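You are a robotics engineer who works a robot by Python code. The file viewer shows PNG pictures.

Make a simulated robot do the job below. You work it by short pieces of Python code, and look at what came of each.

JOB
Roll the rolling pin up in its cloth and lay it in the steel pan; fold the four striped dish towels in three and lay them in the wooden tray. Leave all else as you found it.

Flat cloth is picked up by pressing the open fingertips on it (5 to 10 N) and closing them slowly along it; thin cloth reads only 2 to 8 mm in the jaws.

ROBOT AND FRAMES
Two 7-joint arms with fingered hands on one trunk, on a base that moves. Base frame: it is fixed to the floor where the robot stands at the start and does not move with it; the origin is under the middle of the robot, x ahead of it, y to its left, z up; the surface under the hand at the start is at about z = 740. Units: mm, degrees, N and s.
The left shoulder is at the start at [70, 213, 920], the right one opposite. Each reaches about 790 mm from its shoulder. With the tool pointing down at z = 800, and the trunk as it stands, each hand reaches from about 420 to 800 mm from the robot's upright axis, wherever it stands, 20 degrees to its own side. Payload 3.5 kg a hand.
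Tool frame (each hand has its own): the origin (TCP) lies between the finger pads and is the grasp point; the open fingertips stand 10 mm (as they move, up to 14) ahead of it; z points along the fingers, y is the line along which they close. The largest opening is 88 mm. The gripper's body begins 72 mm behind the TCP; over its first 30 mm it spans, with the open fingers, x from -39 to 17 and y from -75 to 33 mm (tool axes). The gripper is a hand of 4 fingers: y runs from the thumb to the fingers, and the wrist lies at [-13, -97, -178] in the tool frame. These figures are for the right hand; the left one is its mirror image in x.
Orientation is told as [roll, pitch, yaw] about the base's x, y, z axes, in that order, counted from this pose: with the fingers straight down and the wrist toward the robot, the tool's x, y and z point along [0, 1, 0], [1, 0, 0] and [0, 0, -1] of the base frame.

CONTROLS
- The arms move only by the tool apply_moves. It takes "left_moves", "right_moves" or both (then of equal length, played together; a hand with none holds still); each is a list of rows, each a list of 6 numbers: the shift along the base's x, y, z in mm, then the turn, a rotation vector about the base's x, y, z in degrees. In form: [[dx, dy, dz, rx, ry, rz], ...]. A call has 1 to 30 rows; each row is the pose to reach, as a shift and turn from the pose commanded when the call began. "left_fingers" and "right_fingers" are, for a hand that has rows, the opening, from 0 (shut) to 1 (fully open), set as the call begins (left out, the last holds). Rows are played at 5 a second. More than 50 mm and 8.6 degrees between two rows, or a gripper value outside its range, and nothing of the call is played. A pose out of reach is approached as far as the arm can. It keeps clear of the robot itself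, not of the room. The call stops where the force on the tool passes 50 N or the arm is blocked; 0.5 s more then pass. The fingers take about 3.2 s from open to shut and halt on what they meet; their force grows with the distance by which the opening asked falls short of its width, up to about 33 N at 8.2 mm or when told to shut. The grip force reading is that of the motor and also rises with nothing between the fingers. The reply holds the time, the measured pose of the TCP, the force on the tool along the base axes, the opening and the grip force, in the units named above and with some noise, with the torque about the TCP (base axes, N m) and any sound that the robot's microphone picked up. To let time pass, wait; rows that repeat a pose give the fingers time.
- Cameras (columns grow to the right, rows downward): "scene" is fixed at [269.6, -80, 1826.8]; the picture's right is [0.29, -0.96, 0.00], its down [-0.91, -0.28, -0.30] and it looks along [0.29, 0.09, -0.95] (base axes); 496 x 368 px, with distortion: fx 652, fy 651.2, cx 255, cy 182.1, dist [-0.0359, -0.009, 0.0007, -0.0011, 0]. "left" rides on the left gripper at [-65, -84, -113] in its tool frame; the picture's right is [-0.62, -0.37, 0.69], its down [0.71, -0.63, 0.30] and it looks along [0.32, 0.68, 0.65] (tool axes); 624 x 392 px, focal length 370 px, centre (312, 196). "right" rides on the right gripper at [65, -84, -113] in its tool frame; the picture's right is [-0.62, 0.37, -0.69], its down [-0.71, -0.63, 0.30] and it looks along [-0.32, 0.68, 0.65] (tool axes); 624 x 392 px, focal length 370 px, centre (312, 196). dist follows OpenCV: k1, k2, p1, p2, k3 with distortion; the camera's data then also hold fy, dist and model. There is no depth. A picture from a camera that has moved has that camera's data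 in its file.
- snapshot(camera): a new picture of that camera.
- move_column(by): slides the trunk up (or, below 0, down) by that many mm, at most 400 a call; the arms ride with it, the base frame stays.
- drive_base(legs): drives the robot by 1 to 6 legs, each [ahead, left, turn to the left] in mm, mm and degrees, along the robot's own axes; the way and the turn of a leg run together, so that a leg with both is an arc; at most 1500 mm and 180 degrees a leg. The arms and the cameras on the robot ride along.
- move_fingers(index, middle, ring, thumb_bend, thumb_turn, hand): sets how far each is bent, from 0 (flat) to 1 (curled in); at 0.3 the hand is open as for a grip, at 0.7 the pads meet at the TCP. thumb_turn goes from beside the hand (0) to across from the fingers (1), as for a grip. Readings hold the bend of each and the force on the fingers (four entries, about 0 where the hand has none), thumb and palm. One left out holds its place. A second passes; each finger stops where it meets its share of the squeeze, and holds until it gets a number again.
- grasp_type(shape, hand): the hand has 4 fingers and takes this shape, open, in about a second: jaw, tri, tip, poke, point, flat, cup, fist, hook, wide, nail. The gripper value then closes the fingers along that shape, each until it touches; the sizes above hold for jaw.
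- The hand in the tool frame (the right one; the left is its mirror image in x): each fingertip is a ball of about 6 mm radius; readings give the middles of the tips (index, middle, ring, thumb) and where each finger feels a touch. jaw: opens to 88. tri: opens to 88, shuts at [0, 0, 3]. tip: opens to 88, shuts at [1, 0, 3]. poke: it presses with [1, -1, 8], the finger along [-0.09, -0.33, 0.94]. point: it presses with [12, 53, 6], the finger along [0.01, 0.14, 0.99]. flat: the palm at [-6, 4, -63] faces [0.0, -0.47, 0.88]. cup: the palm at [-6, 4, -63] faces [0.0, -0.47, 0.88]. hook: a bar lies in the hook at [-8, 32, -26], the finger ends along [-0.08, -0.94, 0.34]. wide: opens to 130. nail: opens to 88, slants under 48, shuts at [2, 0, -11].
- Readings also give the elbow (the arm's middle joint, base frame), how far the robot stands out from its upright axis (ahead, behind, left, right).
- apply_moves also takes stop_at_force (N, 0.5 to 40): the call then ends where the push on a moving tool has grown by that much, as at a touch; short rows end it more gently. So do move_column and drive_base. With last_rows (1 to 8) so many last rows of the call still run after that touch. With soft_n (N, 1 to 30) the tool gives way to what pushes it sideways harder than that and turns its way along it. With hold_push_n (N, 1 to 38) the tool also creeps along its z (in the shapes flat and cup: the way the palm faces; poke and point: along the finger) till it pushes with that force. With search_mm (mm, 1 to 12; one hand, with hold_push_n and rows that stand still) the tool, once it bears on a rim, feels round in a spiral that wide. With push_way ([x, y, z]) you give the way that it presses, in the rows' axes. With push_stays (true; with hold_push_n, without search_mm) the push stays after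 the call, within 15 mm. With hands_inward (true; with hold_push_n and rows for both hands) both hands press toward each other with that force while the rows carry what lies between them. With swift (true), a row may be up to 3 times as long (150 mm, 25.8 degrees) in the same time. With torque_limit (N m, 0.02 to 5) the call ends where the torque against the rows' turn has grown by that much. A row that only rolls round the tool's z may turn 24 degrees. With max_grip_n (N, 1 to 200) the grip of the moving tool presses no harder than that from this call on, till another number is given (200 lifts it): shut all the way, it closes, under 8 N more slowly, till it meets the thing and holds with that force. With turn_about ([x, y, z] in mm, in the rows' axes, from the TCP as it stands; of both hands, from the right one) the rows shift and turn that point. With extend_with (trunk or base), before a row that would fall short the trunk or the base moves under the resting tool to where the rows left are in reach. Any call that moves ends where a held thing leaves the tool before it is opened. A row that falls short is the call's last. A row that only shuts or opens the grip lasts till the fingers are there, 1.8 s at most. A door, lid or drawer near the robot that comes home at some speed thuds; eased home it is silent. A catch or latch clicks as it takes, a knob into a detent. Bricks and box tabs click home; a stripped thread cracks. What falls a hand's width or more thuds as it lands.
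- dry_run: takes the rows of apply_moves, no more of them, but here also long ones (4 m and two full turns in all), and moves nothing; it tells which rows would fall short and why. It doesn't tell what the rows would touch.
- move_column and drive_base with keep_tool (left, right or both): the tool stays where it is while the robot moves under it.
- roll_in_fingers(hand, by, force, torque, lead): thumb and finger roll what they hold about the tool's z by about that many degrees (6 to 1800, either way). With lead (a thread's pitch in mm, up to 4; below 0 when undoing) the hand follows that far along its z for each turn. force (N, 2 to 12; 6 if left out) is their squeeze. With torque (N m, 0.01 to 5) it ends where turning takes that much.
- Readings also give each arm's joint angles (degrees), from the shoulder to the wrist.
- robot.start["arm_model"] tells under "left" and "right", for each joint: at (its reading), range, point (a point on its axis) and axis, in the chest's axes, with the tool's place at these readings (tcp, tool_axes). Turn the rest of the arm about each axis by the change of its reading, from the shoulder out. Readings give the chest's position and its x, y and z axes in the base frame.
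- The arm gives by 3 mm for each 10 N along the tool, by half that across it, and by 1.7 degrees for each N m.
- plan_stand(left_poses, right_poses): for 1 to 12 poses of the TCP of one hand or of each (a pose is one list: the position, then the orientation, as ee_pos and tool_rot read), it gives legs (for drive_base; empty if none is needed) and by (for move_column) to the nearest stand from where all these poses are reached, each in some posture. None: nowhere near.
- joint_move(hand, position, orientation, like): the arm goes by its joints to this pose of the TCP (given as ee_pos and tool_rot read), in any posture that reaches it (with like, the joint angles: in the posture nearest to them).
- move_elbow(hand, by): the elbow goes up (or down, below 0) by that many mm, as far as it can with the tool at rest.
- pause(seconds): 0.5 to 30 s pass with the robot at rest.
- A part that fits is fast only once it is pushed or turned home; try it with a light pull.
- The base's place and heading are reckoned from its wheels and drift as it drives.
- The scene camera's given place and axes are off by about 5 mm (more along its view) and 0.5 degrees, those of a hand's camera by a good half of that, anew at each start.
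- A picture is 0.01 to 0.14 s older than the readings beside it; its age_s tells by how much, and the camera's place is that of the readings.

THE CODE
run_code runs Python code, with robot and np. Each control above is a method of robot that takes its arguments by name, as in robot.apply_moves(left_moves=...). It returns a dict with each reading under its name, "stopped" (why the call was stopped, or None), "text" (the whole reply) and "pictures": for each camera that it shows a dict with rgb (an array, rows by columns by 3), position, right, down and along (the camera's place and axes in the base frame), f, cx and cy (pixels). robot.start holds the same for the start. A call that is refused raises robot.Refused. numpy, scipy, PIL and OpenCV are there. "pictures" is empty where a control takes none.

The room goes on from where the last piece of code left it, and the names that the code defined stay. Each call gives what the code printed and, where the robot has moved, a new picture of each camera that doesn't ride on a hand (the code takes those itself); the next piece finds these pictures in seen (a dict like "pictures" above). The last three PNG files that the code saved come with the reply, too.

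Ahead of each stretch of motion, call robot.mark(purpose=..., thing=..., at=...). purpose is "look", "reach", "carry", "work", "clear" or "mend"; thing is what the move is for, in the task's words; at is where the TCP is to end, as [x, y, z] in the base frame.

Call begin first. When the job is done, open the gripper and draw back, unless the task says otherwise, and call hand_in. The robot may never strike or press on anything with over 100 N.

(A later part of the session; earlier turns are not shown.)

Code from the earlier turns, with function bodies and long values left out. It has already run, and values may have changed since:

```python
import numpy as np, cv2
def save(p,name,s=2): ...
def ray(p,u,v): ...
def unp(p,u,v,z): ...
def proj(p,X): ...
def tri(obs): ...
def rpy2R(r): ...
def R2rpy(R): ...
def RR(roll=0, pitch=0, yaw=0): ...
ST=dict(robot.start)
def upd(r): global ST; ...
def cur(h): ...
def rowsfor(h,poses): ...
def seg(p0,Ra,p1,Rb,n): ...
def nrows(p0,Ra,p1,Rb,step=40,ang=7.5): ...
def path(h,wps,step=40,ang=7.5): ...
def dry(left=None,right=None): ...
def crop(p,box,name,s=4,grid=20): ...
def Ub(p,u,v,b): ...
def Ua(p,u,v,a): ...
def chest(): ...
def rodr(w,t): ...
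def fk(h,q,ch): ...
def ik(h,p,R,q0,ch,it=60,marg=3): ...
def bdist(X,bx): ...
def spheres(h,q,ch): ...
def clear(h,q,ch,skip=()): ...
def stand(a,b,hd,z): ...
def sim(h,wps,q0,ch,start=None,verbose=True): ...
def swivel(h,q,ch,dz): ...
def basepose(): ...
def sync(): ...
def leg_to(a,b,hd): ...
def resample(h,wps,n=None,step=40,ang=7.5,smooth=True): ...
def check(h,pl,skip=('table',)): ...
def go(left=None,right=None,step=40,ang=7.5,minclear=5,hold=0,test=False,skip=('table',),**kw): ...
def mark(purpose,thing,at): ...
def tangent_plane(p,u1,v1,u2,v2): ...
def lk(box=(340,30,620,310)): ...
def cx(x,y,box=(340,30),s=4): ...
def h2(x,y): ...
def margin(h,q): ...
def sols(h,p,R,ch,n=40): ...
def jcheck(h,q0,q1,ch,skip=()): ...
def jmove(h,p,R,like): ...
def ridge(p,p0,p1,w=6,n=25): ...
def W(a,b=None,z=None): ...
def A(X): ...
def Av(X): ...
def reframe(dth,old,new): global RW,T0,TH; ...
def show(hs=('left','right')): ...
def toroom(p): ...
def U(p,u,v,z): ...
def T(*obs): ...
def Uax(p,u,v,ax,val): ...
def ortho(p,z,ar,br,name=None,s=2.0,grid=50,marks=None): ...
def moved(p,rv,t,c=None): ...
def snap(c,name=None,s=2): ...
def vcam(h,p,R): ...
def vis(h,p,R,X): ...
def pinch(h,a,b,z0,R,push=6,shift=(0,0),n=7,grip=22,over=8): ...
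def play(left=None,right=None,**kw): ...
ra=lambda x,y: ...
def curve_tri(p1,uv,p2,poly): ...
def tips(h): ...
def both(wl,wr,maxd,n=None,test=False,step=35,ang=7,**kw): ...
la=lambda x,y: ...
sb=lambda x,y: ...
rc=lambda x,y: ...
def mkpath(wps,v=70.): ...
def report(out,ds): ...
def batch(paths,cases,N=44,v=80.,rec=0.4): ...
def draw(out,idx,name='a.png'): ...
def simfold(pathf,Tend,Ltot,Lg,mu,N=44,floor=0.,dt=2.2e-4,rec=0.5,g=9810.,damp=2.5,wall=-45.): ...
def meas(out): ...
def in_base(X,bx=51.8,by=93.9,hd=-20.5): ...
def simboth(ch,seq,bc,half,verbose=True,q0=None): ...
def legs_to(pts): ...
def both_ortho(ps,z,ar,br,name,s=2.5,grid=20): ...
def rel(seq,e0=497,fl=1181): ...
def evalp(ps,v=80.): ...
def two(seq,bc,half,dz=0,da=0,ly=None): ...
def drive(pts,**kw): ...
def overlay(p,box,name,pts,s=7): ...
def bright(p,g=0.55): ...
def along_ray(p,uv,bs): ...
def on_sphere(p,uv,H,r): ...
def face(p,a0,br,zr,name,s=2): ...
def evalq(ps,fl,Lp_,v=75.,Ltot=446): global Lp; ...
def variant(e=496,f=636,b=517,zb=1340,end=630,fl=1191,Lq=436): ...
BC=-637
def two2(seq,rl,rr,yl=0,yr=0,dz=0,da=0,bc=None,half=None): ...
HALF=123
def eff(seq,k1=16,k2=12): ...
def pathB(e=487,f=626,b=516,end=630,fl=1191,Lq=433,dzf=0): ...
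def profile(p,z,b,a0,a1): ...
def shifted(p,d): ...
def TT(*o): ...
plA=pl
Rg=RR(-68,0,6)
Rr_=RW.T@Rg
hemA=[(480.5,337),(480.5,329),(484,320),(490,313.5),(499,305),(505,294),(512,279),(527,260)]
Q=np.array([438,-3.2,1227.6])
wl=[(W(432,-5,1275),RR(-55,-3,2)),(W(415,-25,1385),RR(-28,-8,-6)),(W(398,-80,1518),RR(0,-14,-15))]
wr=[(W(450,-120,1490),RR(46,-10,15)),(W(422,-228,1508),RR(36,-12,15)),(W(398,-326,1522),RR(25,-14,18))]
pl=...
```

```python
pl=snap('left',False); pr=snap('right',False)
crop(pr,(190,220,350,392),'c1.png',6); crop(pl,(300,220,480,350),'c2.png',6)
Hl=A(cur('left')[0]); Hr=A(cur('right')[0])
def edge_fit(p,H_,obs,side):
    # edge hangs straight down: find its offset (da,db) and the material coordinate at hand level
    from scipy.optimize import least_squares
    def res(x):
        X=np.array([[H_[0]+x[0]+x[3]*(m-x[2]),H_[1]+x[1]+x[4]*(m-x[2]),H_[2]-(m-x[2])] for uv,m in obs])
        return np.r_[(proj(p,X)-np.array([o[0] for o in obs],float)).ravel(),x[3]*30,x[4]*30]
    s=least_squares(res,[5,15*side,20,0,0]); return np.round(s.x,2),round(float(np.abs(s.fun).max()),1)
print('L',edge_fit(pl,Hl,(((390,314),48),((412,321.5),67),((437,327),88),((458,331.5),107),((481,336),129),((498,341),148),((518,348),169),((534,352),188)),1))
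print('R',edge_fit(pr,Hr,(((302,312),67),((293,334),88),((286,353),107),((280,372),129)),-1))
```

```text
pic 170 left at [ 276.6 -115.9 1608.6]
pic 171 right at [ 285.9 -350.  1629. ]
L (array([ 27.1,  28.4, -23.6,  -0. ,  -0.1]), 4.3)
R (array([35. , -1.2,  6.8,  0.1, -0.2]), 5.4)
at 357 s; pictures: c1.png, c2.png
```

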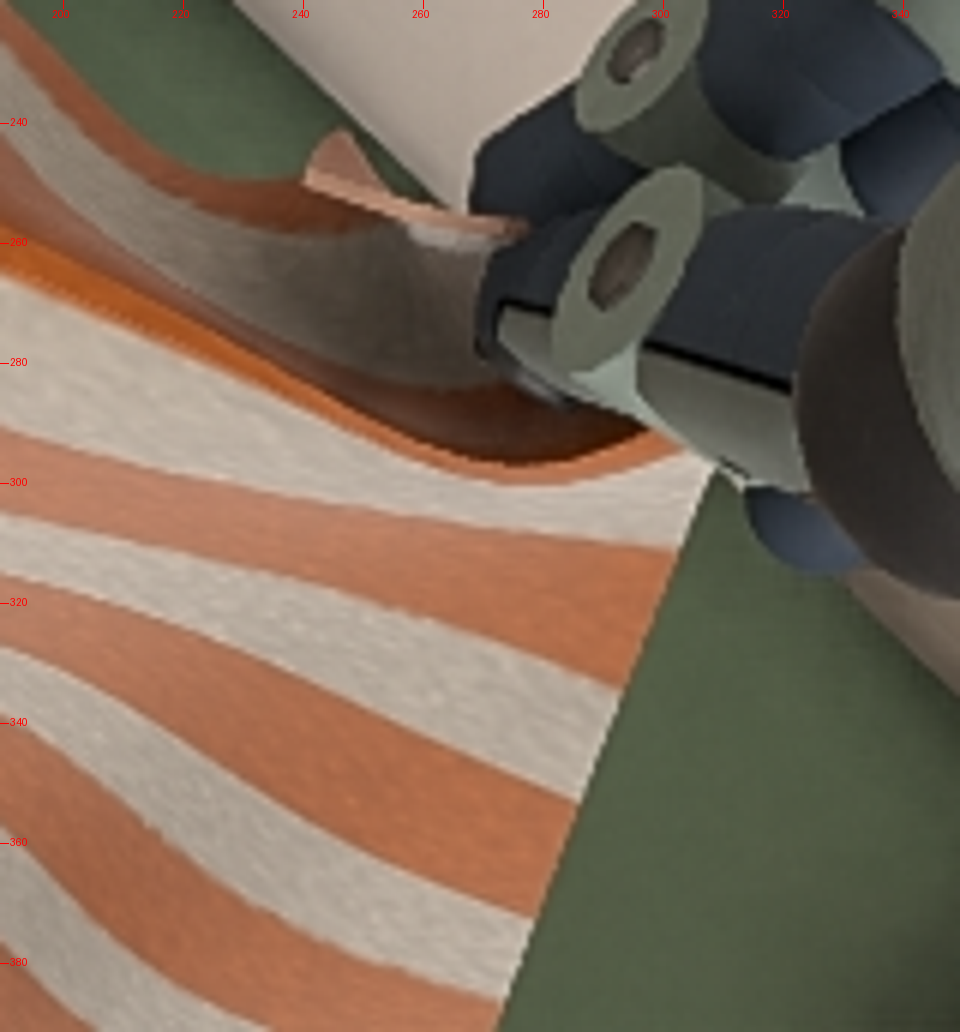

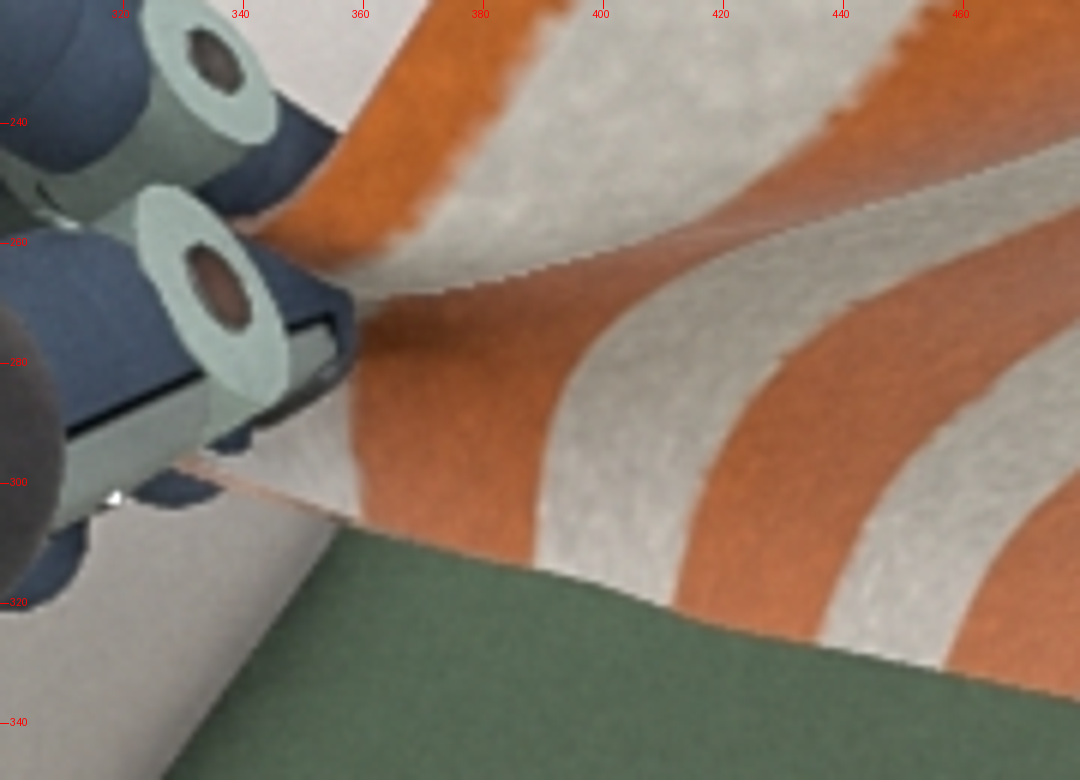

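```python
import inspect, time
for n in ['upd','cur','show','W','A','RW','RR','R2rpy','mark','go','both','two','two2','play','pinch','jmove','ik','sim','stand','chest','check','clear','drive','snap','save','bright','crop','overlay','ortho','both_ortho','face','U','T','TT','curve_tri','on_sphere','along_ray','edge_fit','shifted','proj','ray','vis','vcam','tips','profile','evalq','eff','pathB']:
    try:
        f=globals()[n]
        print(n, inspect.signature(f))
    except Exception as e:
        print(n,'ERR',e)
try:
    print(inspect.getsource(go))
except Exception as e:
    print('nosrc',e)
show()
pl=snap('left','l.png'); pr=snap('right','r.png'); ps=snap('scene','s.png')
```

```text
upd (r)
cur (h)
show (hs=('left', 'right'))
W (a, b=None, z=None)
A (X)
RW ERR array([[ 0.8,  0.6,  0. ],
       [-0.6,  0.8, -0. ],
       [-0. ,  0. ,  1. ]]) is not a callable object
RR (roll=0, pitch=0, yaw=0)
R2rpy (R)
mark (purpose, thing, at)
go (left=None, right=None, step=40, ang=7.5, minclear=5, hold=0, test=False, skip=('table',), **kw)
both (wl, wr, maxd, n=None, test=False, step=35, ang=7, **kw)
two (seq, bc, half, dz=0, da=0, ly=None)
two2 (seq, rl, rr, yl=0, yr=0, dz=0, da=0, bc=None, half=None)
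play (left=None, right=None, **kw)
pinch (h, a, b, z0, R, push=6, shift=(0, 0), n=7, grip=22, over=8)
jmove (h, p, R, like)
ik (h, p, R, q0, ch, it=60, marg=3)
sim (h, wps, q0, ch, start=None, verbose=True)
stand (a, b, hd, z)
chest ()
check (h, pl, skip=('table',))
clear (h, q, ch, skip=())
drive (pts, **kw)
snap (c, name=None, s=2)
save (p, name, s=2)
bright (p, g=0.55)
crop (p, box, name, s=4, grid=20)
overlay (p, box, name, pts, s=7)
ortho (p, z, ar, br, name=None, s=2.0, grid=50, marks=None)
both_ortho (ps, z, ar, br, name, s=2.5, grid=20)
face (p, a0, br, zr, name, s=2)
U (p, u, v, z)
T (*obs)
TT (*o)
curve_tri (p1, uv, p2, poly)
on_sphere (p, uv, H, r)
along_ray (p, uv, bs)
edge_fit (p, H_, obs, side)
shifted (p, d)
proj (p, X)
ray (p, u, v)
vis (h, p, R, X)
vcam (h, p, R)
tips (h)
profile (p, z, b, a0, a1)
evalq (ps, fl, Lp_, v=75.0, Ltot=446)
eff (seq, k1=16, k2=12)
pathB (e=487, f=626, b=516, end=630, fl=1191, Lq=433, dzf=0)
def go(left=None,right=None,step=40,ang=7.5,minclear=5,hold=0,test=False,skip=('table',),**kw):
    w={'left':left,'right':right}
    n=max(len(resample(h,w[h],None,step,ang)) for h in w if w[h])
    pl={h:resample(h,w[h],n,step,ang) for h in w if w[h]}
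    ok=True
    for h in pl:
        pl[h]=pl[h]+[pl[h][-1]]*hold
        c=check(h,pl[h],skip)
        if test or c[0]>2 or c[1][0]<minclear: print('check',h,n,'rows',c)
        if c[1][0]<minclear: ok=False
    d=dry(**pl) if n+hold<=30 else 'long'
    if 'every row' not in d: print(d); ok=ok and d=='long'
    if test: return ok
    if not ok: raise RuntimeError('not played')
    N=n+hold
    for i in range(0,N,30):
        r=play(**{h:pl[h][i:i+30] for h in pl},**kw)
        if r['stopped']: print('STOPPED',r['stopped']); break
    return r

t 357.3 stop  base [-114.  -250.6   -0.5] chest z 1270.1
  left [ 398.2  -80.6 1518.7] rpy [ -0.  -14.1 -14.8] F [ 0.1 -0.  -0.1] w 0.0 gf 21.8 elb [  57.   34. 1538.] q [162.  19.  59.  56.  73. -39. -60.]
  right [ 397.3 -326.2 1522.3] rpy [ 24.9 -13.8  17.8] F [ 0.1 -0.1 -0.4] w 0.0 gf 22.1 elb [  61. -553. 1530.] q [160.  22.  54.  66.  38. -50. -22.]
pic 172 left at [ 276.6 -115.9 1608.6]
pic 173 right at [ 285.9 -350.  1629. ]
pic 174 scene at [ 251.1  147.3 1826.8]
at 357 s; pictures: l.png, r.png, s.png
```

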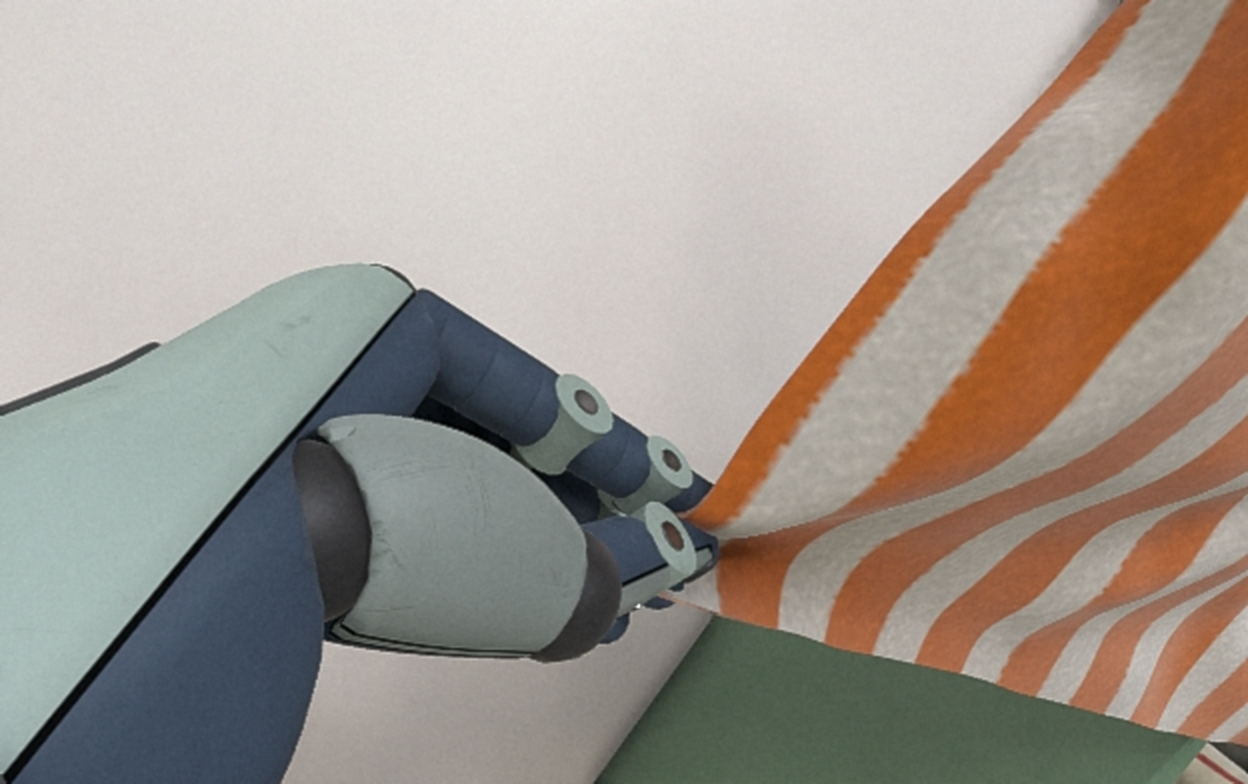

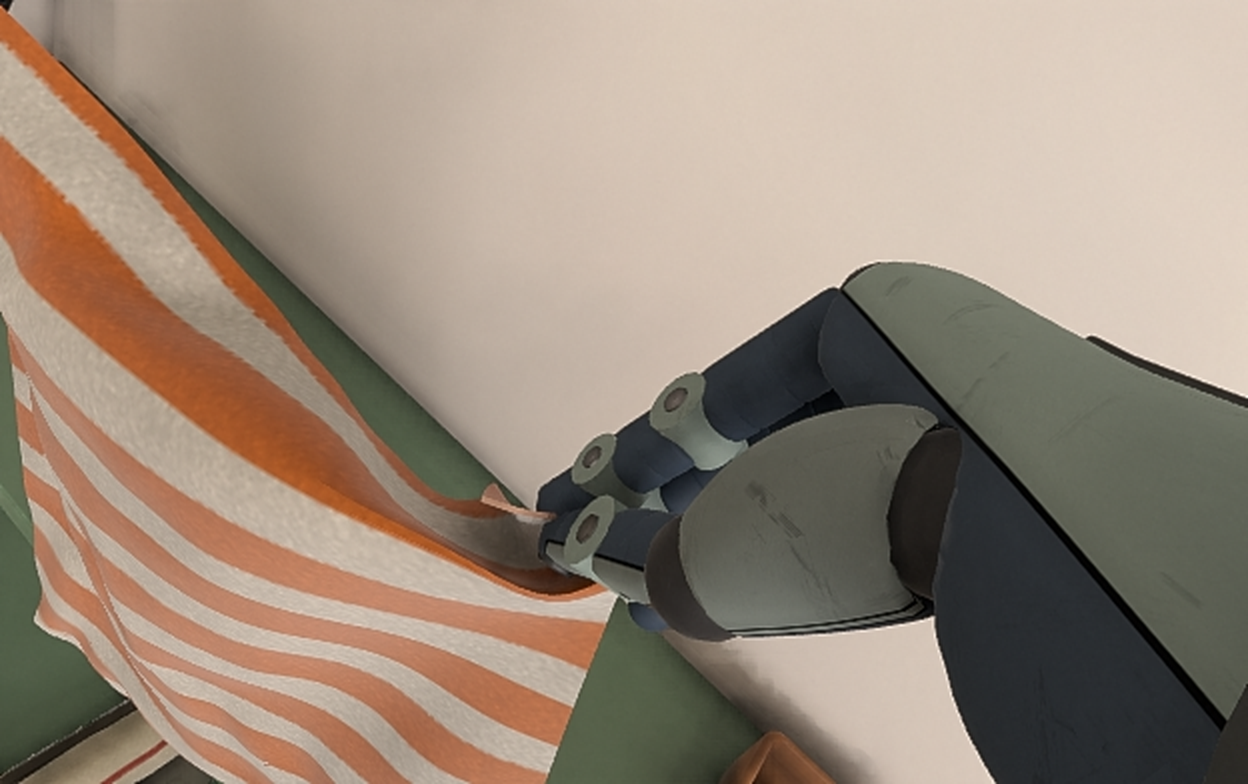

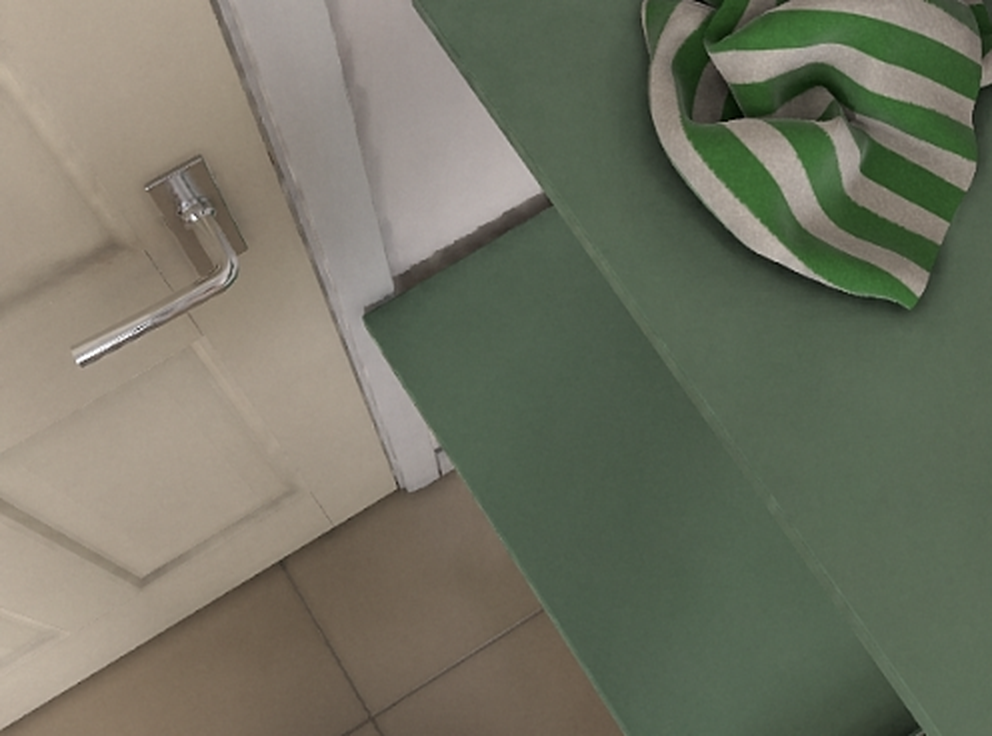

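```python
mark('work','orange dish towel',(398,-336,1520))
wl=[(W(398,-80.6,1520),RR(0,-14,0))]; wr=[(W(398,-335.5,1520),RR(42,-14,0))]
print(both(wl,wr,258,test=True,step=4,ang=6))
r=both(wl,wr,258,step=4,ang=6,stop_at_force=4); show()
time.sleep(1.0)
pl=snap('left','l.png'); pr=snap('right','r.png')
```

```text
4 rows, dist 248 255 (np.float64(0.01642309692137537), (321, 'bwall', 'palm'), array([162.,  12.,  56.,  54.,  79., -34., -51.])) (np.float64(0.003156476581582384), (308, 'bwall', 'palm'), array([159.,  33.,  62.,  81.,  41., -31.,  -3.])) every row is in reach
True
t 359.3 stop  base [-114.  -250.6   -0.5] chest z 1269.6
  left [ 398.   -80.6 1519.1] rpy [  0.1 -14.   -0.2] F [ 0.2  0.  -0.1] w 0.0 gf 21.8 elb [  51.    3. 1547.] q [164.  12.  54.  56.  77. -36. -49.]
  right [ 398.2 -335.8 1520. ] rpy [ 42.  -14.2   0. ] F [0.2 0.  0.2] w 0.0 gf 21.9 elb [  51. -604. 1510.] q [160.  34.  62.  82.  41. -31.  -3.]
pic 175 left at [ 289.4 -145.4 1609.7]
pic 176 right at [ 284.7 -363.2 1623.4]
at 360 s; pictures: scene, l.png, r.png
```

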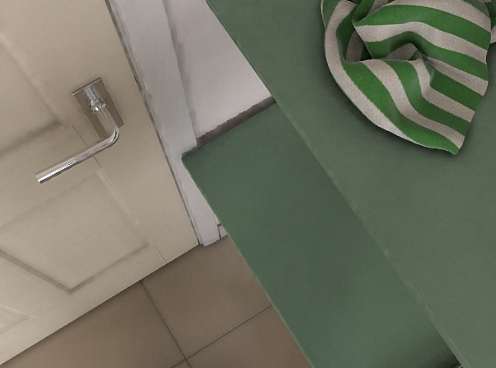

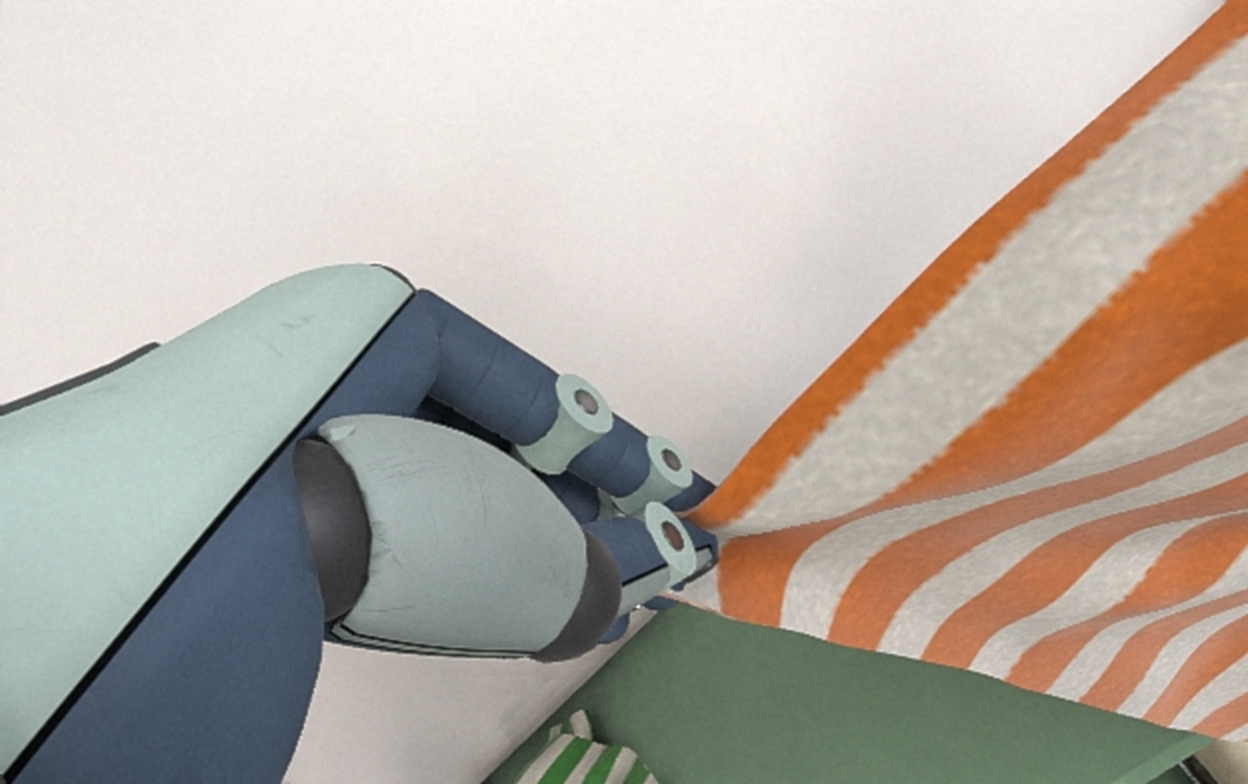

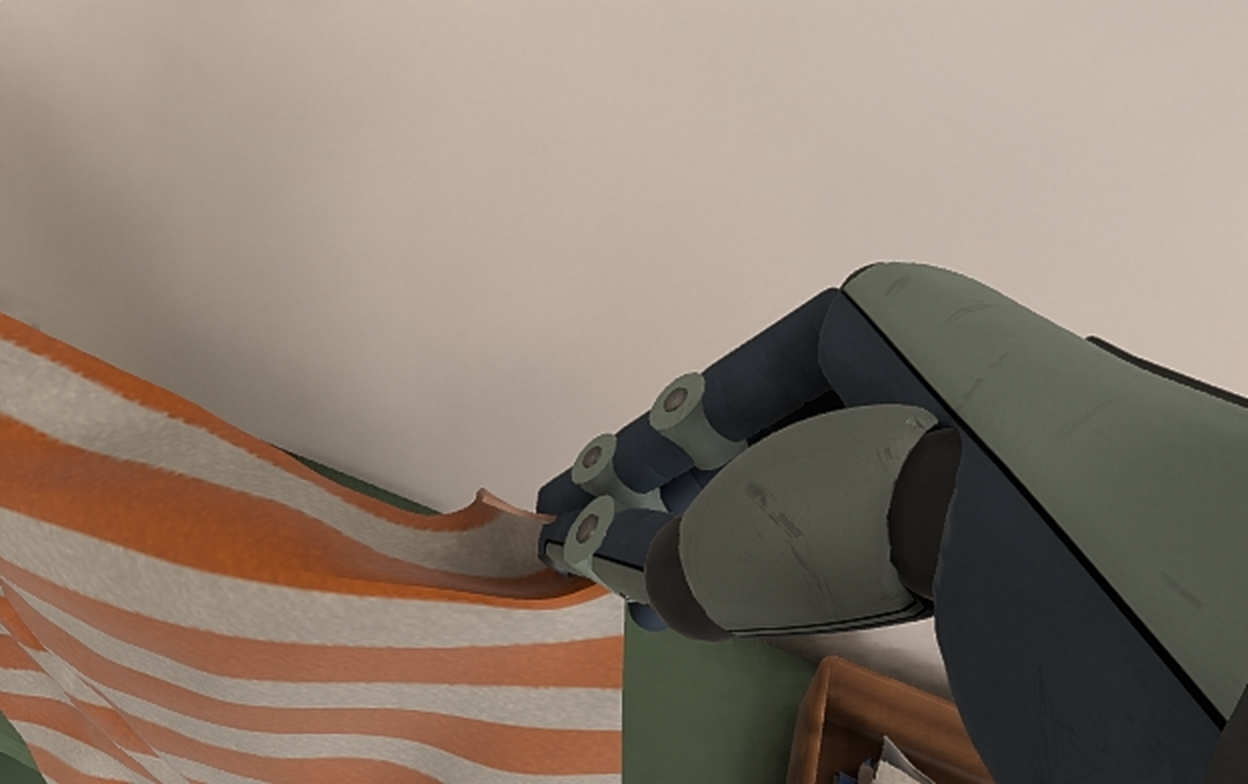

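```python
crop(pl,(330,270,624,392),'lc.png',4); crop(pr,(200,230,360,392),'rc.png',6)
```

```text
at 360 s; pictures: lc.png, rc.png
```

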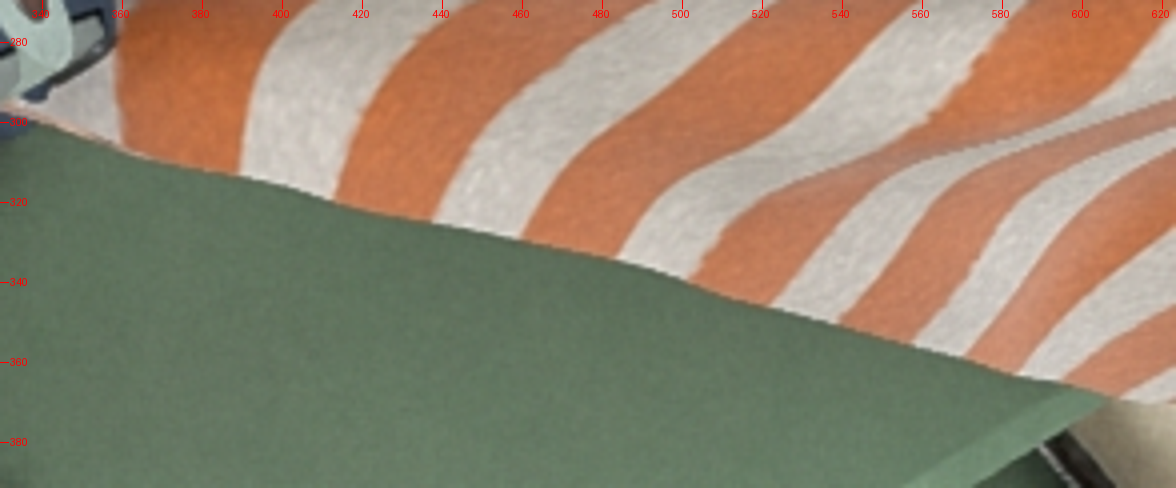

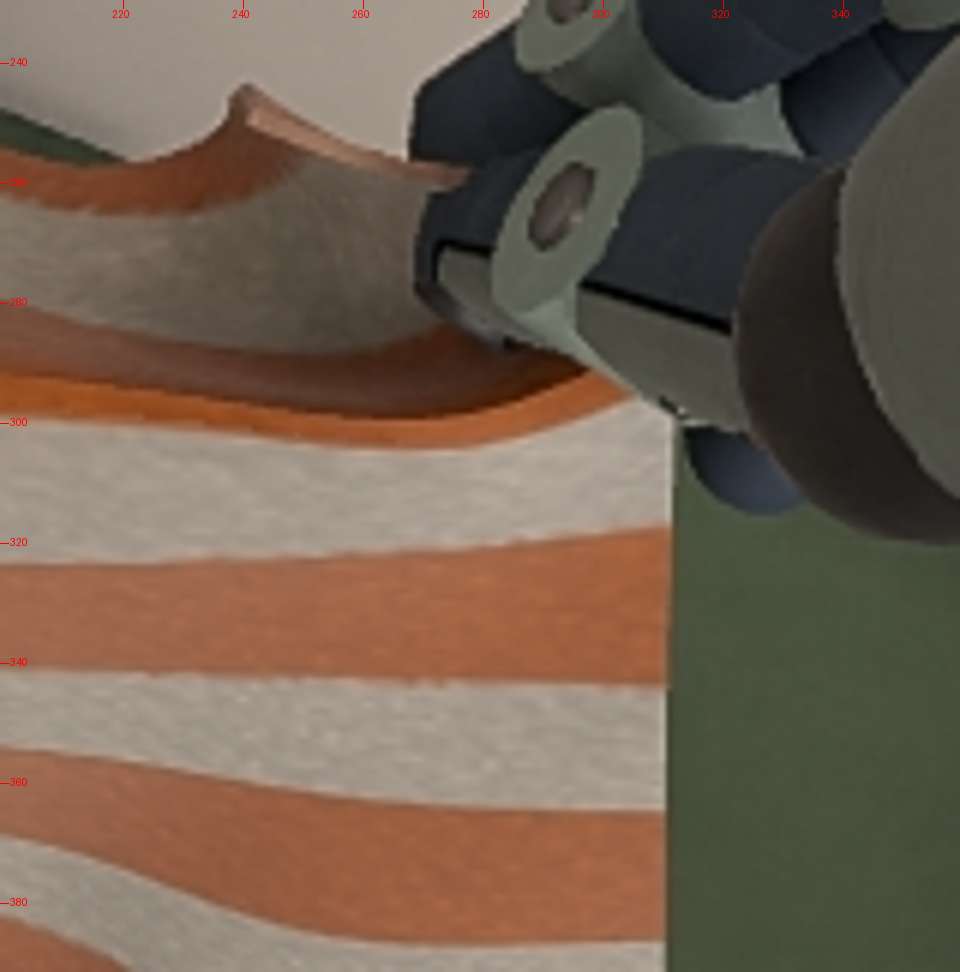

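```python
HL=A(cur('left')[0]); HR=A(cur('right')[0])
ms=[27,48,67.5,88.5,108,129,148.5,169.5,189,210,229.5,250.5,270,291]
oL=list(zip([(360,307),(389.5,313),(413,320),(437.5,325),(460,329.5),(483,334),(501.5,340),(521.5,346),(539,351),(557,356),(570.5,359.5),(584,363),(595,366),(608,369)],ms))
oR=list(zip([(311.5,317),(311,344),(310.5,364.5),(310.3,386.3)],ms[2:]))
print(edge_fit(pl,HL,oL,1)); print(edge_fit(pr,HR,oR,-1))
for a0 in (385,390,395,400,405):
    out=[]
    for uv,m in oR:
        d=ray(pr,*uv); X=pr['position']+d*(a0-pr['position'][0])/d[0]; out.append((round(X[1]),round(X[2]+m)))
    print('R',a0,out)
for b0 in (-80,-75,-70,-65,-60):
    out=[]
    for uv,m in oL[::2]:
        d=ray(pl,*uv); X=pl['position']+d*(b0-pl['position'][1])/d[1]; out.append((round(X[0]),round(X[2]+m)))
    print('L',b0,out)
print(tips('right'),tips('left'))
```

```text
(array([ 19.6,  34.3, -22.2,   0. ,  -0.2]), 4.7)
(array([20.4, -2.7, 16. ,  0.1, -0.1]), 4.4)
R 385 [(-350, 1577), (-353, 1583), (-355, 1590), (-358, 1597)]
R 390 [(-350, 1571), (-352, 1577), (-355, 1583), (-358, 1589)]
R 395 [(-349, 1566), (-352, 1570), (-354, 1576), (-357, 1581)]
R 400 [(-348, 1560), (-351, 1564), (-354, 1569), (-357, 1574)]
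R 405 [(-348, 1554), (-351, 1557), (-354, 1562), (-357, 1566)]
L -80 [(381, 1536), (388, 1540), (398, 1535), (408, 1521), (419, 1497), (432, 1461), (447, 1420)]
L -75 [(387, 1529), (395, 1530), (406, 1521), (417, 1503), (428, 1474), (443, 1432), (459, 1385)]
L -70 [(394, 1521), (403, 1519), (414, 1507), (426, 1485), (438, 1451), (454, 1403), (471, 1350)]
L -65 [(401, 1513), (410, 1509), (423, 1493), (435, 1467), (448, 1428), (465, 1374), (483, 1314)]
L -60 [(408, 1506), (418, 1498), (431, 1479), (444, 1448), (458, 1404), (476, 1345), (495, 1279)]
[[ 400.  -328.9 1522. ]
 [ 400.  -341.5 1511.6]
 [ 401.7 -352.9 1505.3]
 [ 395.4 -332.8 1518.6]] [[ 402.3  -86.2 1517.1]
 [ 395.4  -72.2 1516.2]
 [ 397.2  -56.4 1519.4]
 [ 397.6  -80.4 1518.4]]
at 360 s; pictures: none, as the robot has not moved
```

```python
def chain(p,obs,t0):
    d=ray(p,*obs[0][0]); X=p['position']+d/np.linalg.norm(d)*t0; out=[X]
    for (uv,m),(_,m0) in zip(obs[1:],obs):
        X=on_sphere(p,uv,X,m-m0); out.append(X)
    return np.array(out)
for t0 in (160,166,172):
    c=chain(pl,oL,t0); print('L',t0,[(int(x[0]),int(x[1]),int(x[2]+o[1])) for x,o in zip(c[::2],oL[::2])])
for t0 in (160,170,180,190):
    c=chain(pr,oR,t0); print('R',t0,[(int(x[0]),int(x[1]),int(x[2]+o[1])) for x,o in zip(c,oR)])
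print(np.linalg.norm(pl['position']-HL))
save(bright(pr),'rb.png',2) if False else None
```

```text
L 160 [(386, -75, 1530), (394, -75, 1530), (399, -78, 1531), (402, -82, 1531), (403, -87, 1531), (405, -92, 1532), (408, -96, 1532)]
L 166 [(389, -73, 1526), (397, -73, 1526), (402, -77, 1527), (404, -81, 1527), (405, -86, 1527), (406, -91, 1528), (409, -95, 1528)]
L 172 [(393, -70, 1522), (399, -71, 1522), (404, -75, 1523), (406, -80, 1523), (407, -85, 1523), (408, -90, 1524), (410, -94, 1524)]
R 160 [(390, -349, 1571), (393, -352, 1571), (397, -354, 1572), (400, -357, 1572)]
R 170 [(396, -348, 1563), (399, -351, 1564), (403, -353, 1564), (405, -356, 1564)]
R 180 [(403, -347, 1556), (405, -350, 1556), (408, -353, 1557), (410, -356, 1557)]
R 190 [(409, -346, 1548), (411, -350, 1549), (413, -352, 1549), (415, -356, 1549)]
155.58939552553065
at 360 s; pictures: none, as the robot has not moved
```

```python
mark('carry','orange dish towel',(405,-637,1545))
wl=[(W(380,-79,1557),RR(0,-18,0))]; wr=[(W(380,-336,1533),RR(42,-18,0))]
r=both(wl,wr,260,step=12,ang=6,stop_at_force=5); show()
pl0=snap('left',False); pr0=snap('right',False)
r=drive([(-115,-400,0),(-88,-680,0)][:1]+[(-88,-670,0)])
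time.sleep(2.0)
pl=snap('left','l.png'); pr=snap('right','r.png')
```

```text
t 362.5 stop  base [-114.  -250.6   -0.5] chest z 1270.2
  left [ 379.1  -78.5 1557.8] rpy [  0.3 -17.9  -0.2] F [ 0.1 -0.  -0.2] w 0.0 gf 21.9 elb [  33.   -7. 1554.] q [168.  10.  51.  52.  77. -38. -52.]
  right [ 379.7 -335.6 1532.7] rpy [ 42.3 -18.    0.1] F [0.5 0.2 0.2] w 0.0 gf 22.2 elb [  43. -617. 1505.] q [161.  37.  67.  86.  44. -27.  -4.]
pic 177 left at [ 265.2 -144.2 1639.4]
pic 178 right at [ 260.6 -364.3 1628.2]
t 366.6 stop  base [ -89.8 -664.1    0. ] chest z 1270.3
  left [ 405.6 -489.4 1557. ] rpy [  0.4 -17.8   0.1] F [ 0.1 -0.  -0.2] w 0.0 gf 22.1 elb [  59. -418. 1554.] q [168.  10.  51.  52.  77. -38. -52.]
  right [ 407.4 -747.1 1533. ] rpy [ 42.1 -18.    0.4] F [0.  0.4 0.3] w 0.0 gf 22.0 elb [   72. -1028.  1506.] q [161.  36.  67.  86.  44. -27.  -4.]
pic 179 left at [ 291.9 -553.4 1639. ]
pic 180 right at [ 287.8 -773.2 1628.9]
at 368 s; pictures: scene, l.png, r.png
```

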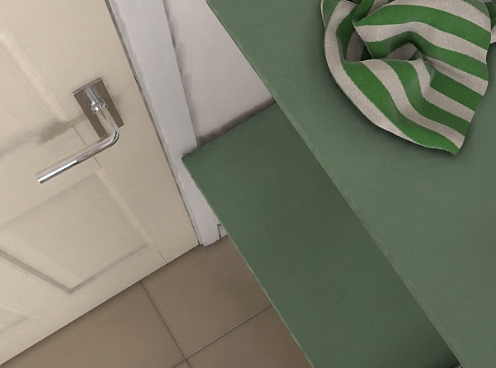

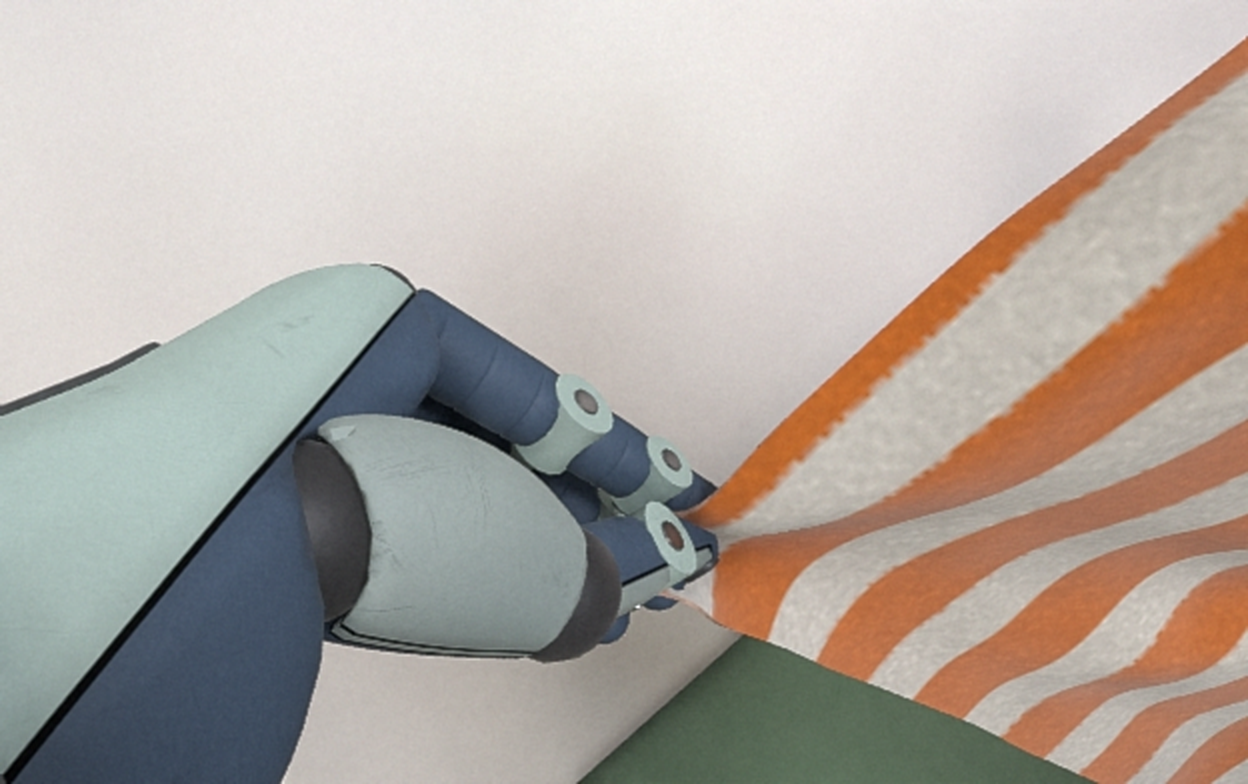

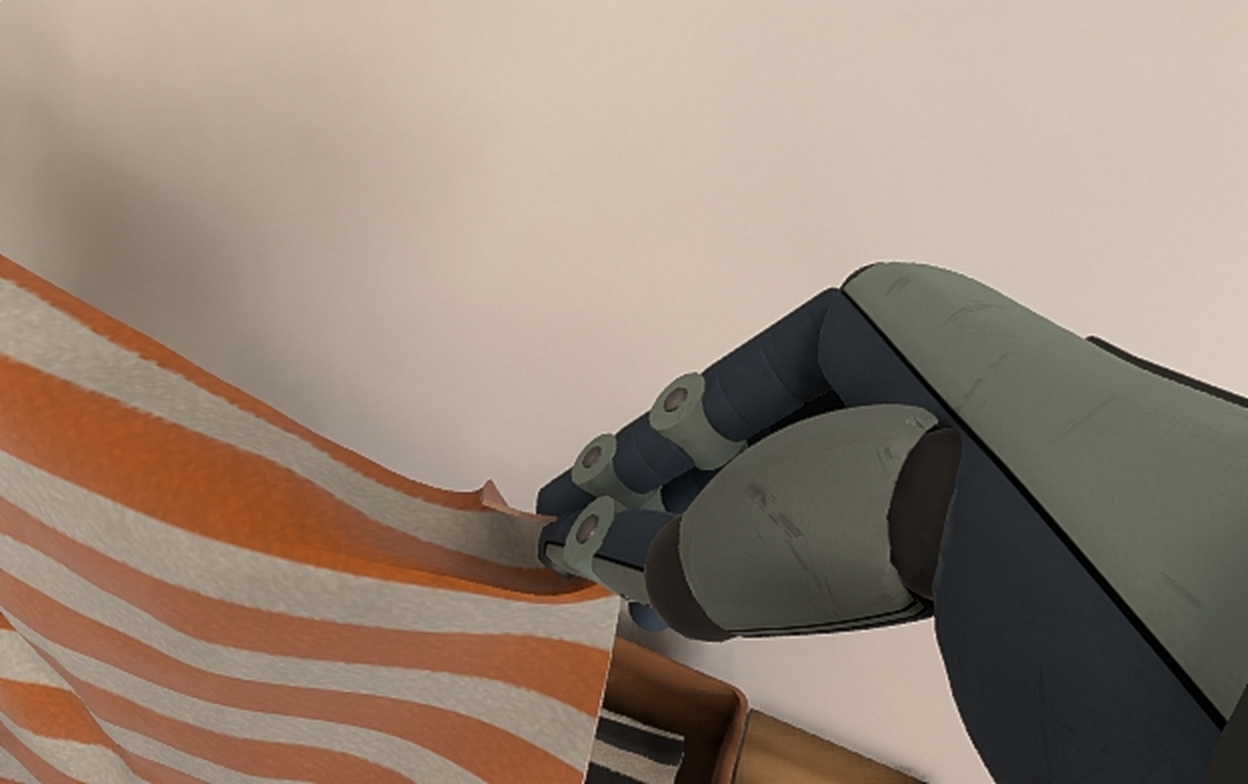

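```python
overlay(pr,(270,280,400,392),'rc.png',[((679,-811,1234),'red'),((679,-819,1234),'blue'),((645,-781,1205),'lime')],7)
crop(pl,(330,280,600,392),'lc.png',4)
```

```text
at 368 s; pictures: rc.png, lc.png
```

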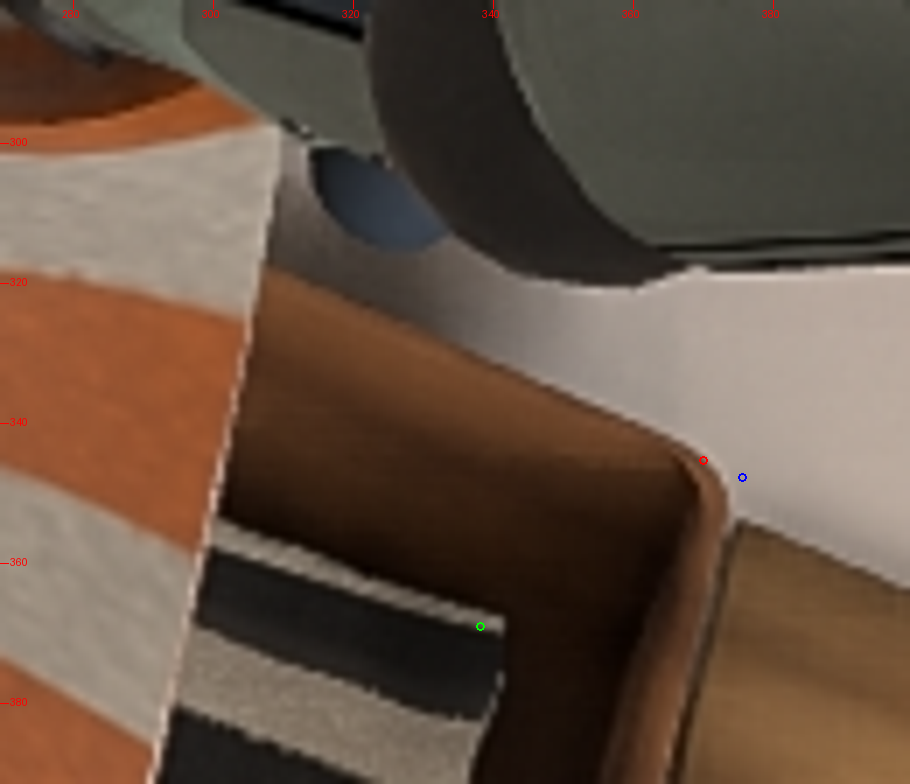

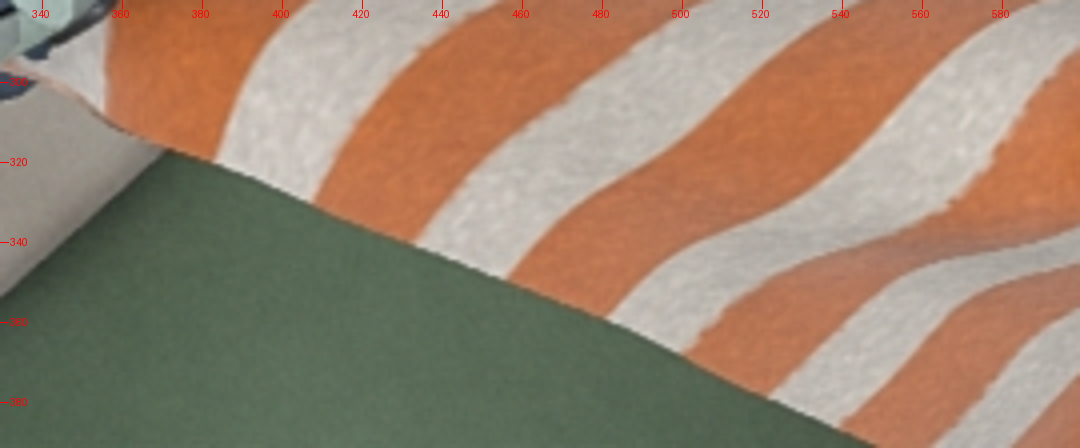

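```python
oL=list(zip([(357,310),(383.5,320),(407.5,330),(433,341),(456,349),(481,359),(500,368),(521.5,379),(539,386.5)],ms))
oR=list(zip([(304.7,325.5),(297.7,358.5),(292,386)],ms[2:]))
for t0 in (160,166,172):
    c=chain(pl,oL,t0); print('L',t0,[(int(x[0]),int(x[1]),int(x[2]+o[1])) for x,o in zip(c[::2],oL[::2])])
for t0 in (160,170,180,190):
    c=chain(pr,oR,t0); print('R',t0,[(int(x[0]),int(x[1]),int(x[2]+o[1])) for x,o in zip(c,oR)])
print(tips('right'),tips('left'))
print(BC,HALF)
```

```text
L 160 [(394, -481, 1566), (403, -477, 1568), (407, -477, 1568), (408, -478, 1568), (407, -480, 1568)]
L 166 [(398, -478, 1563), (406, -475, 1564), (409, -475, 1564), (410, -477, 1564), (409, -478, 1564)]
L 172 [(402, -475, 1559), (409, -473, 1560), (412, -474, 1560), (412, -476, 1560), (411, -477, 1560)]
R 160 [(397, -757, 1581), (398, -757, 1581), (399, -758, 1581)]
R 170 [(404, -756, 1574), (404, -757, 1574), (404, -758, 1574)]
R 180 [(411, -755, 1566), (410, -756, 1566), (409, -757, 1566)]
R 190 [(418, -754, 1559), (416, -755, 1559), (414, -756, 1559)]
[[ 409.  -740.2 1535.2]
 [ 409.2 -752.7 1524.2]
 [ 412.  -764.1 1518.5]
 [ 405.1 -746.3 1531.1]] [[ 410.  -495.  1555.2]
 [ 403.  -481.  1554. ]
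 [ 404.5 -465.2 1557.4]
 [ 405.2 -489.2 1556.2]]
-637 123
at 368 s; pictures: none, as the robot has not moved
```

```python
show()
BC,HALF=-640,128.5
s1=[(403,1606,-33),(405,1680,-49),(435,1702,-53),(472,1702,-55),(498,1690,-55),(502,1661,-53)]
for rr in (42,35,28):
    wl,wr=two2(s1,0,rr,0,0,dz=12)
    print(rr,both(wl,wr,260,test=True,step=15))
```

```text
t 366.6 stop  base [ -89.8 -664.1    0. ] chest z 1270.3
  left [ 405.6 -489.4 1557. ] rpy [  0.4 -17.8   0.1] F [ 0.1 -0.  -0.2] w 0.0 gf 22.1 elb [  59. -418. 1554.] q [168.  10.  51.  52.  77. -38. -52.]
  right [ 407.4 -747.1 1533. ] rpy [ 42.1 -18.    0.4] F [0.  0.4 0.3] w 0.0 gf 22.0 elb [   72. -1028.  1506.] q [161.  36.  67.  86.  44. -27.  -4.]
19 rows, dist 258 259 (np.float64(0.29675830311364987), (258, 'bwall', 'palm'), array([156.,  12.,  71.,  44.,  57.,   0., -54.])) (np.float64(0.2999555194012595), (235, 'bwall', 'palm'), array([151.,  31.,  66.,  65.,  19., -14., -26.])) every row is in reach
42 True
19 rows, dist 258 259 (np.float64(0.29675830311364987), (258, 'bwall', 'palm'), array([156.,  12.,  71.,  44.,  57.,   0., -54.])) (np.float64(0.297738934708267), (241, 'bwall', 'palm'), array([154.,  29.,  64.,  65.,  25., -12., -28.])) every row is in reach
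35 True
19 rows, dist 258 259 (np.float64(0.29675830311364987), (258, 'bwall', 'palm'), array([156.,  12.,  71.,  44.,  57.,   0., -54.])) (np.float64(0.2892400177585551), (246, 'bwall', 'palm'), array([155.,  26.,  67.,  64.,  33.,  -8., -33.])) every row is in reach
28 True
at 368 s; pictures: scene
```

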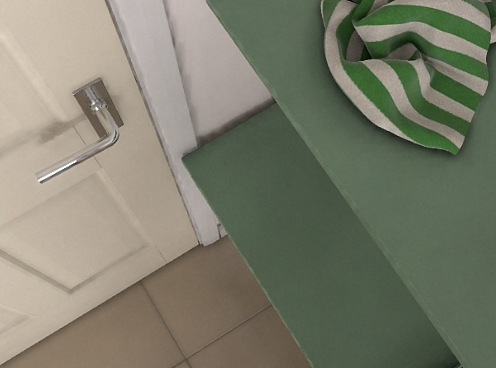

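```python
mark('carry','orange dish towel',(502,-640,1661))
wl,wr=two2(s1,0,42,0,0,dz=12)
r=both(wl,wr,260,step=15); show()
time.sleep(2.0)
pl=snap('left','l.png'); pr=snap('right','r.png')
```

```text
t 372.7 stop  base [ -89.8 -664.1    0. ] chest z 1270.0
  left [ 502.1 -509.5 1672.6] rpy [  0.3 -53.   -0.1] F [-0.1 -0.2 -0.4] w 0.0 gf 21.7 elb [  94. -414. 1540.] q [159.  12.  63.  46.  53.  -5. -49.]
  right [ 503.  -766.4 1649.1] rpy [ 41.9 -53.   -0. ] F [0.4 0.7 0.3] w 0.0 gf 21.9 elb [  127. -1007.  1489.] q [148.  32.  74.  64.  25. -13. -32.]
pic 181 left at [ 361.7 -575.3 1674.1]
pic 182 right at [ 348.8 -793.5 1659.2]
at 374 s; pictures: scene, l.png, r.png
```

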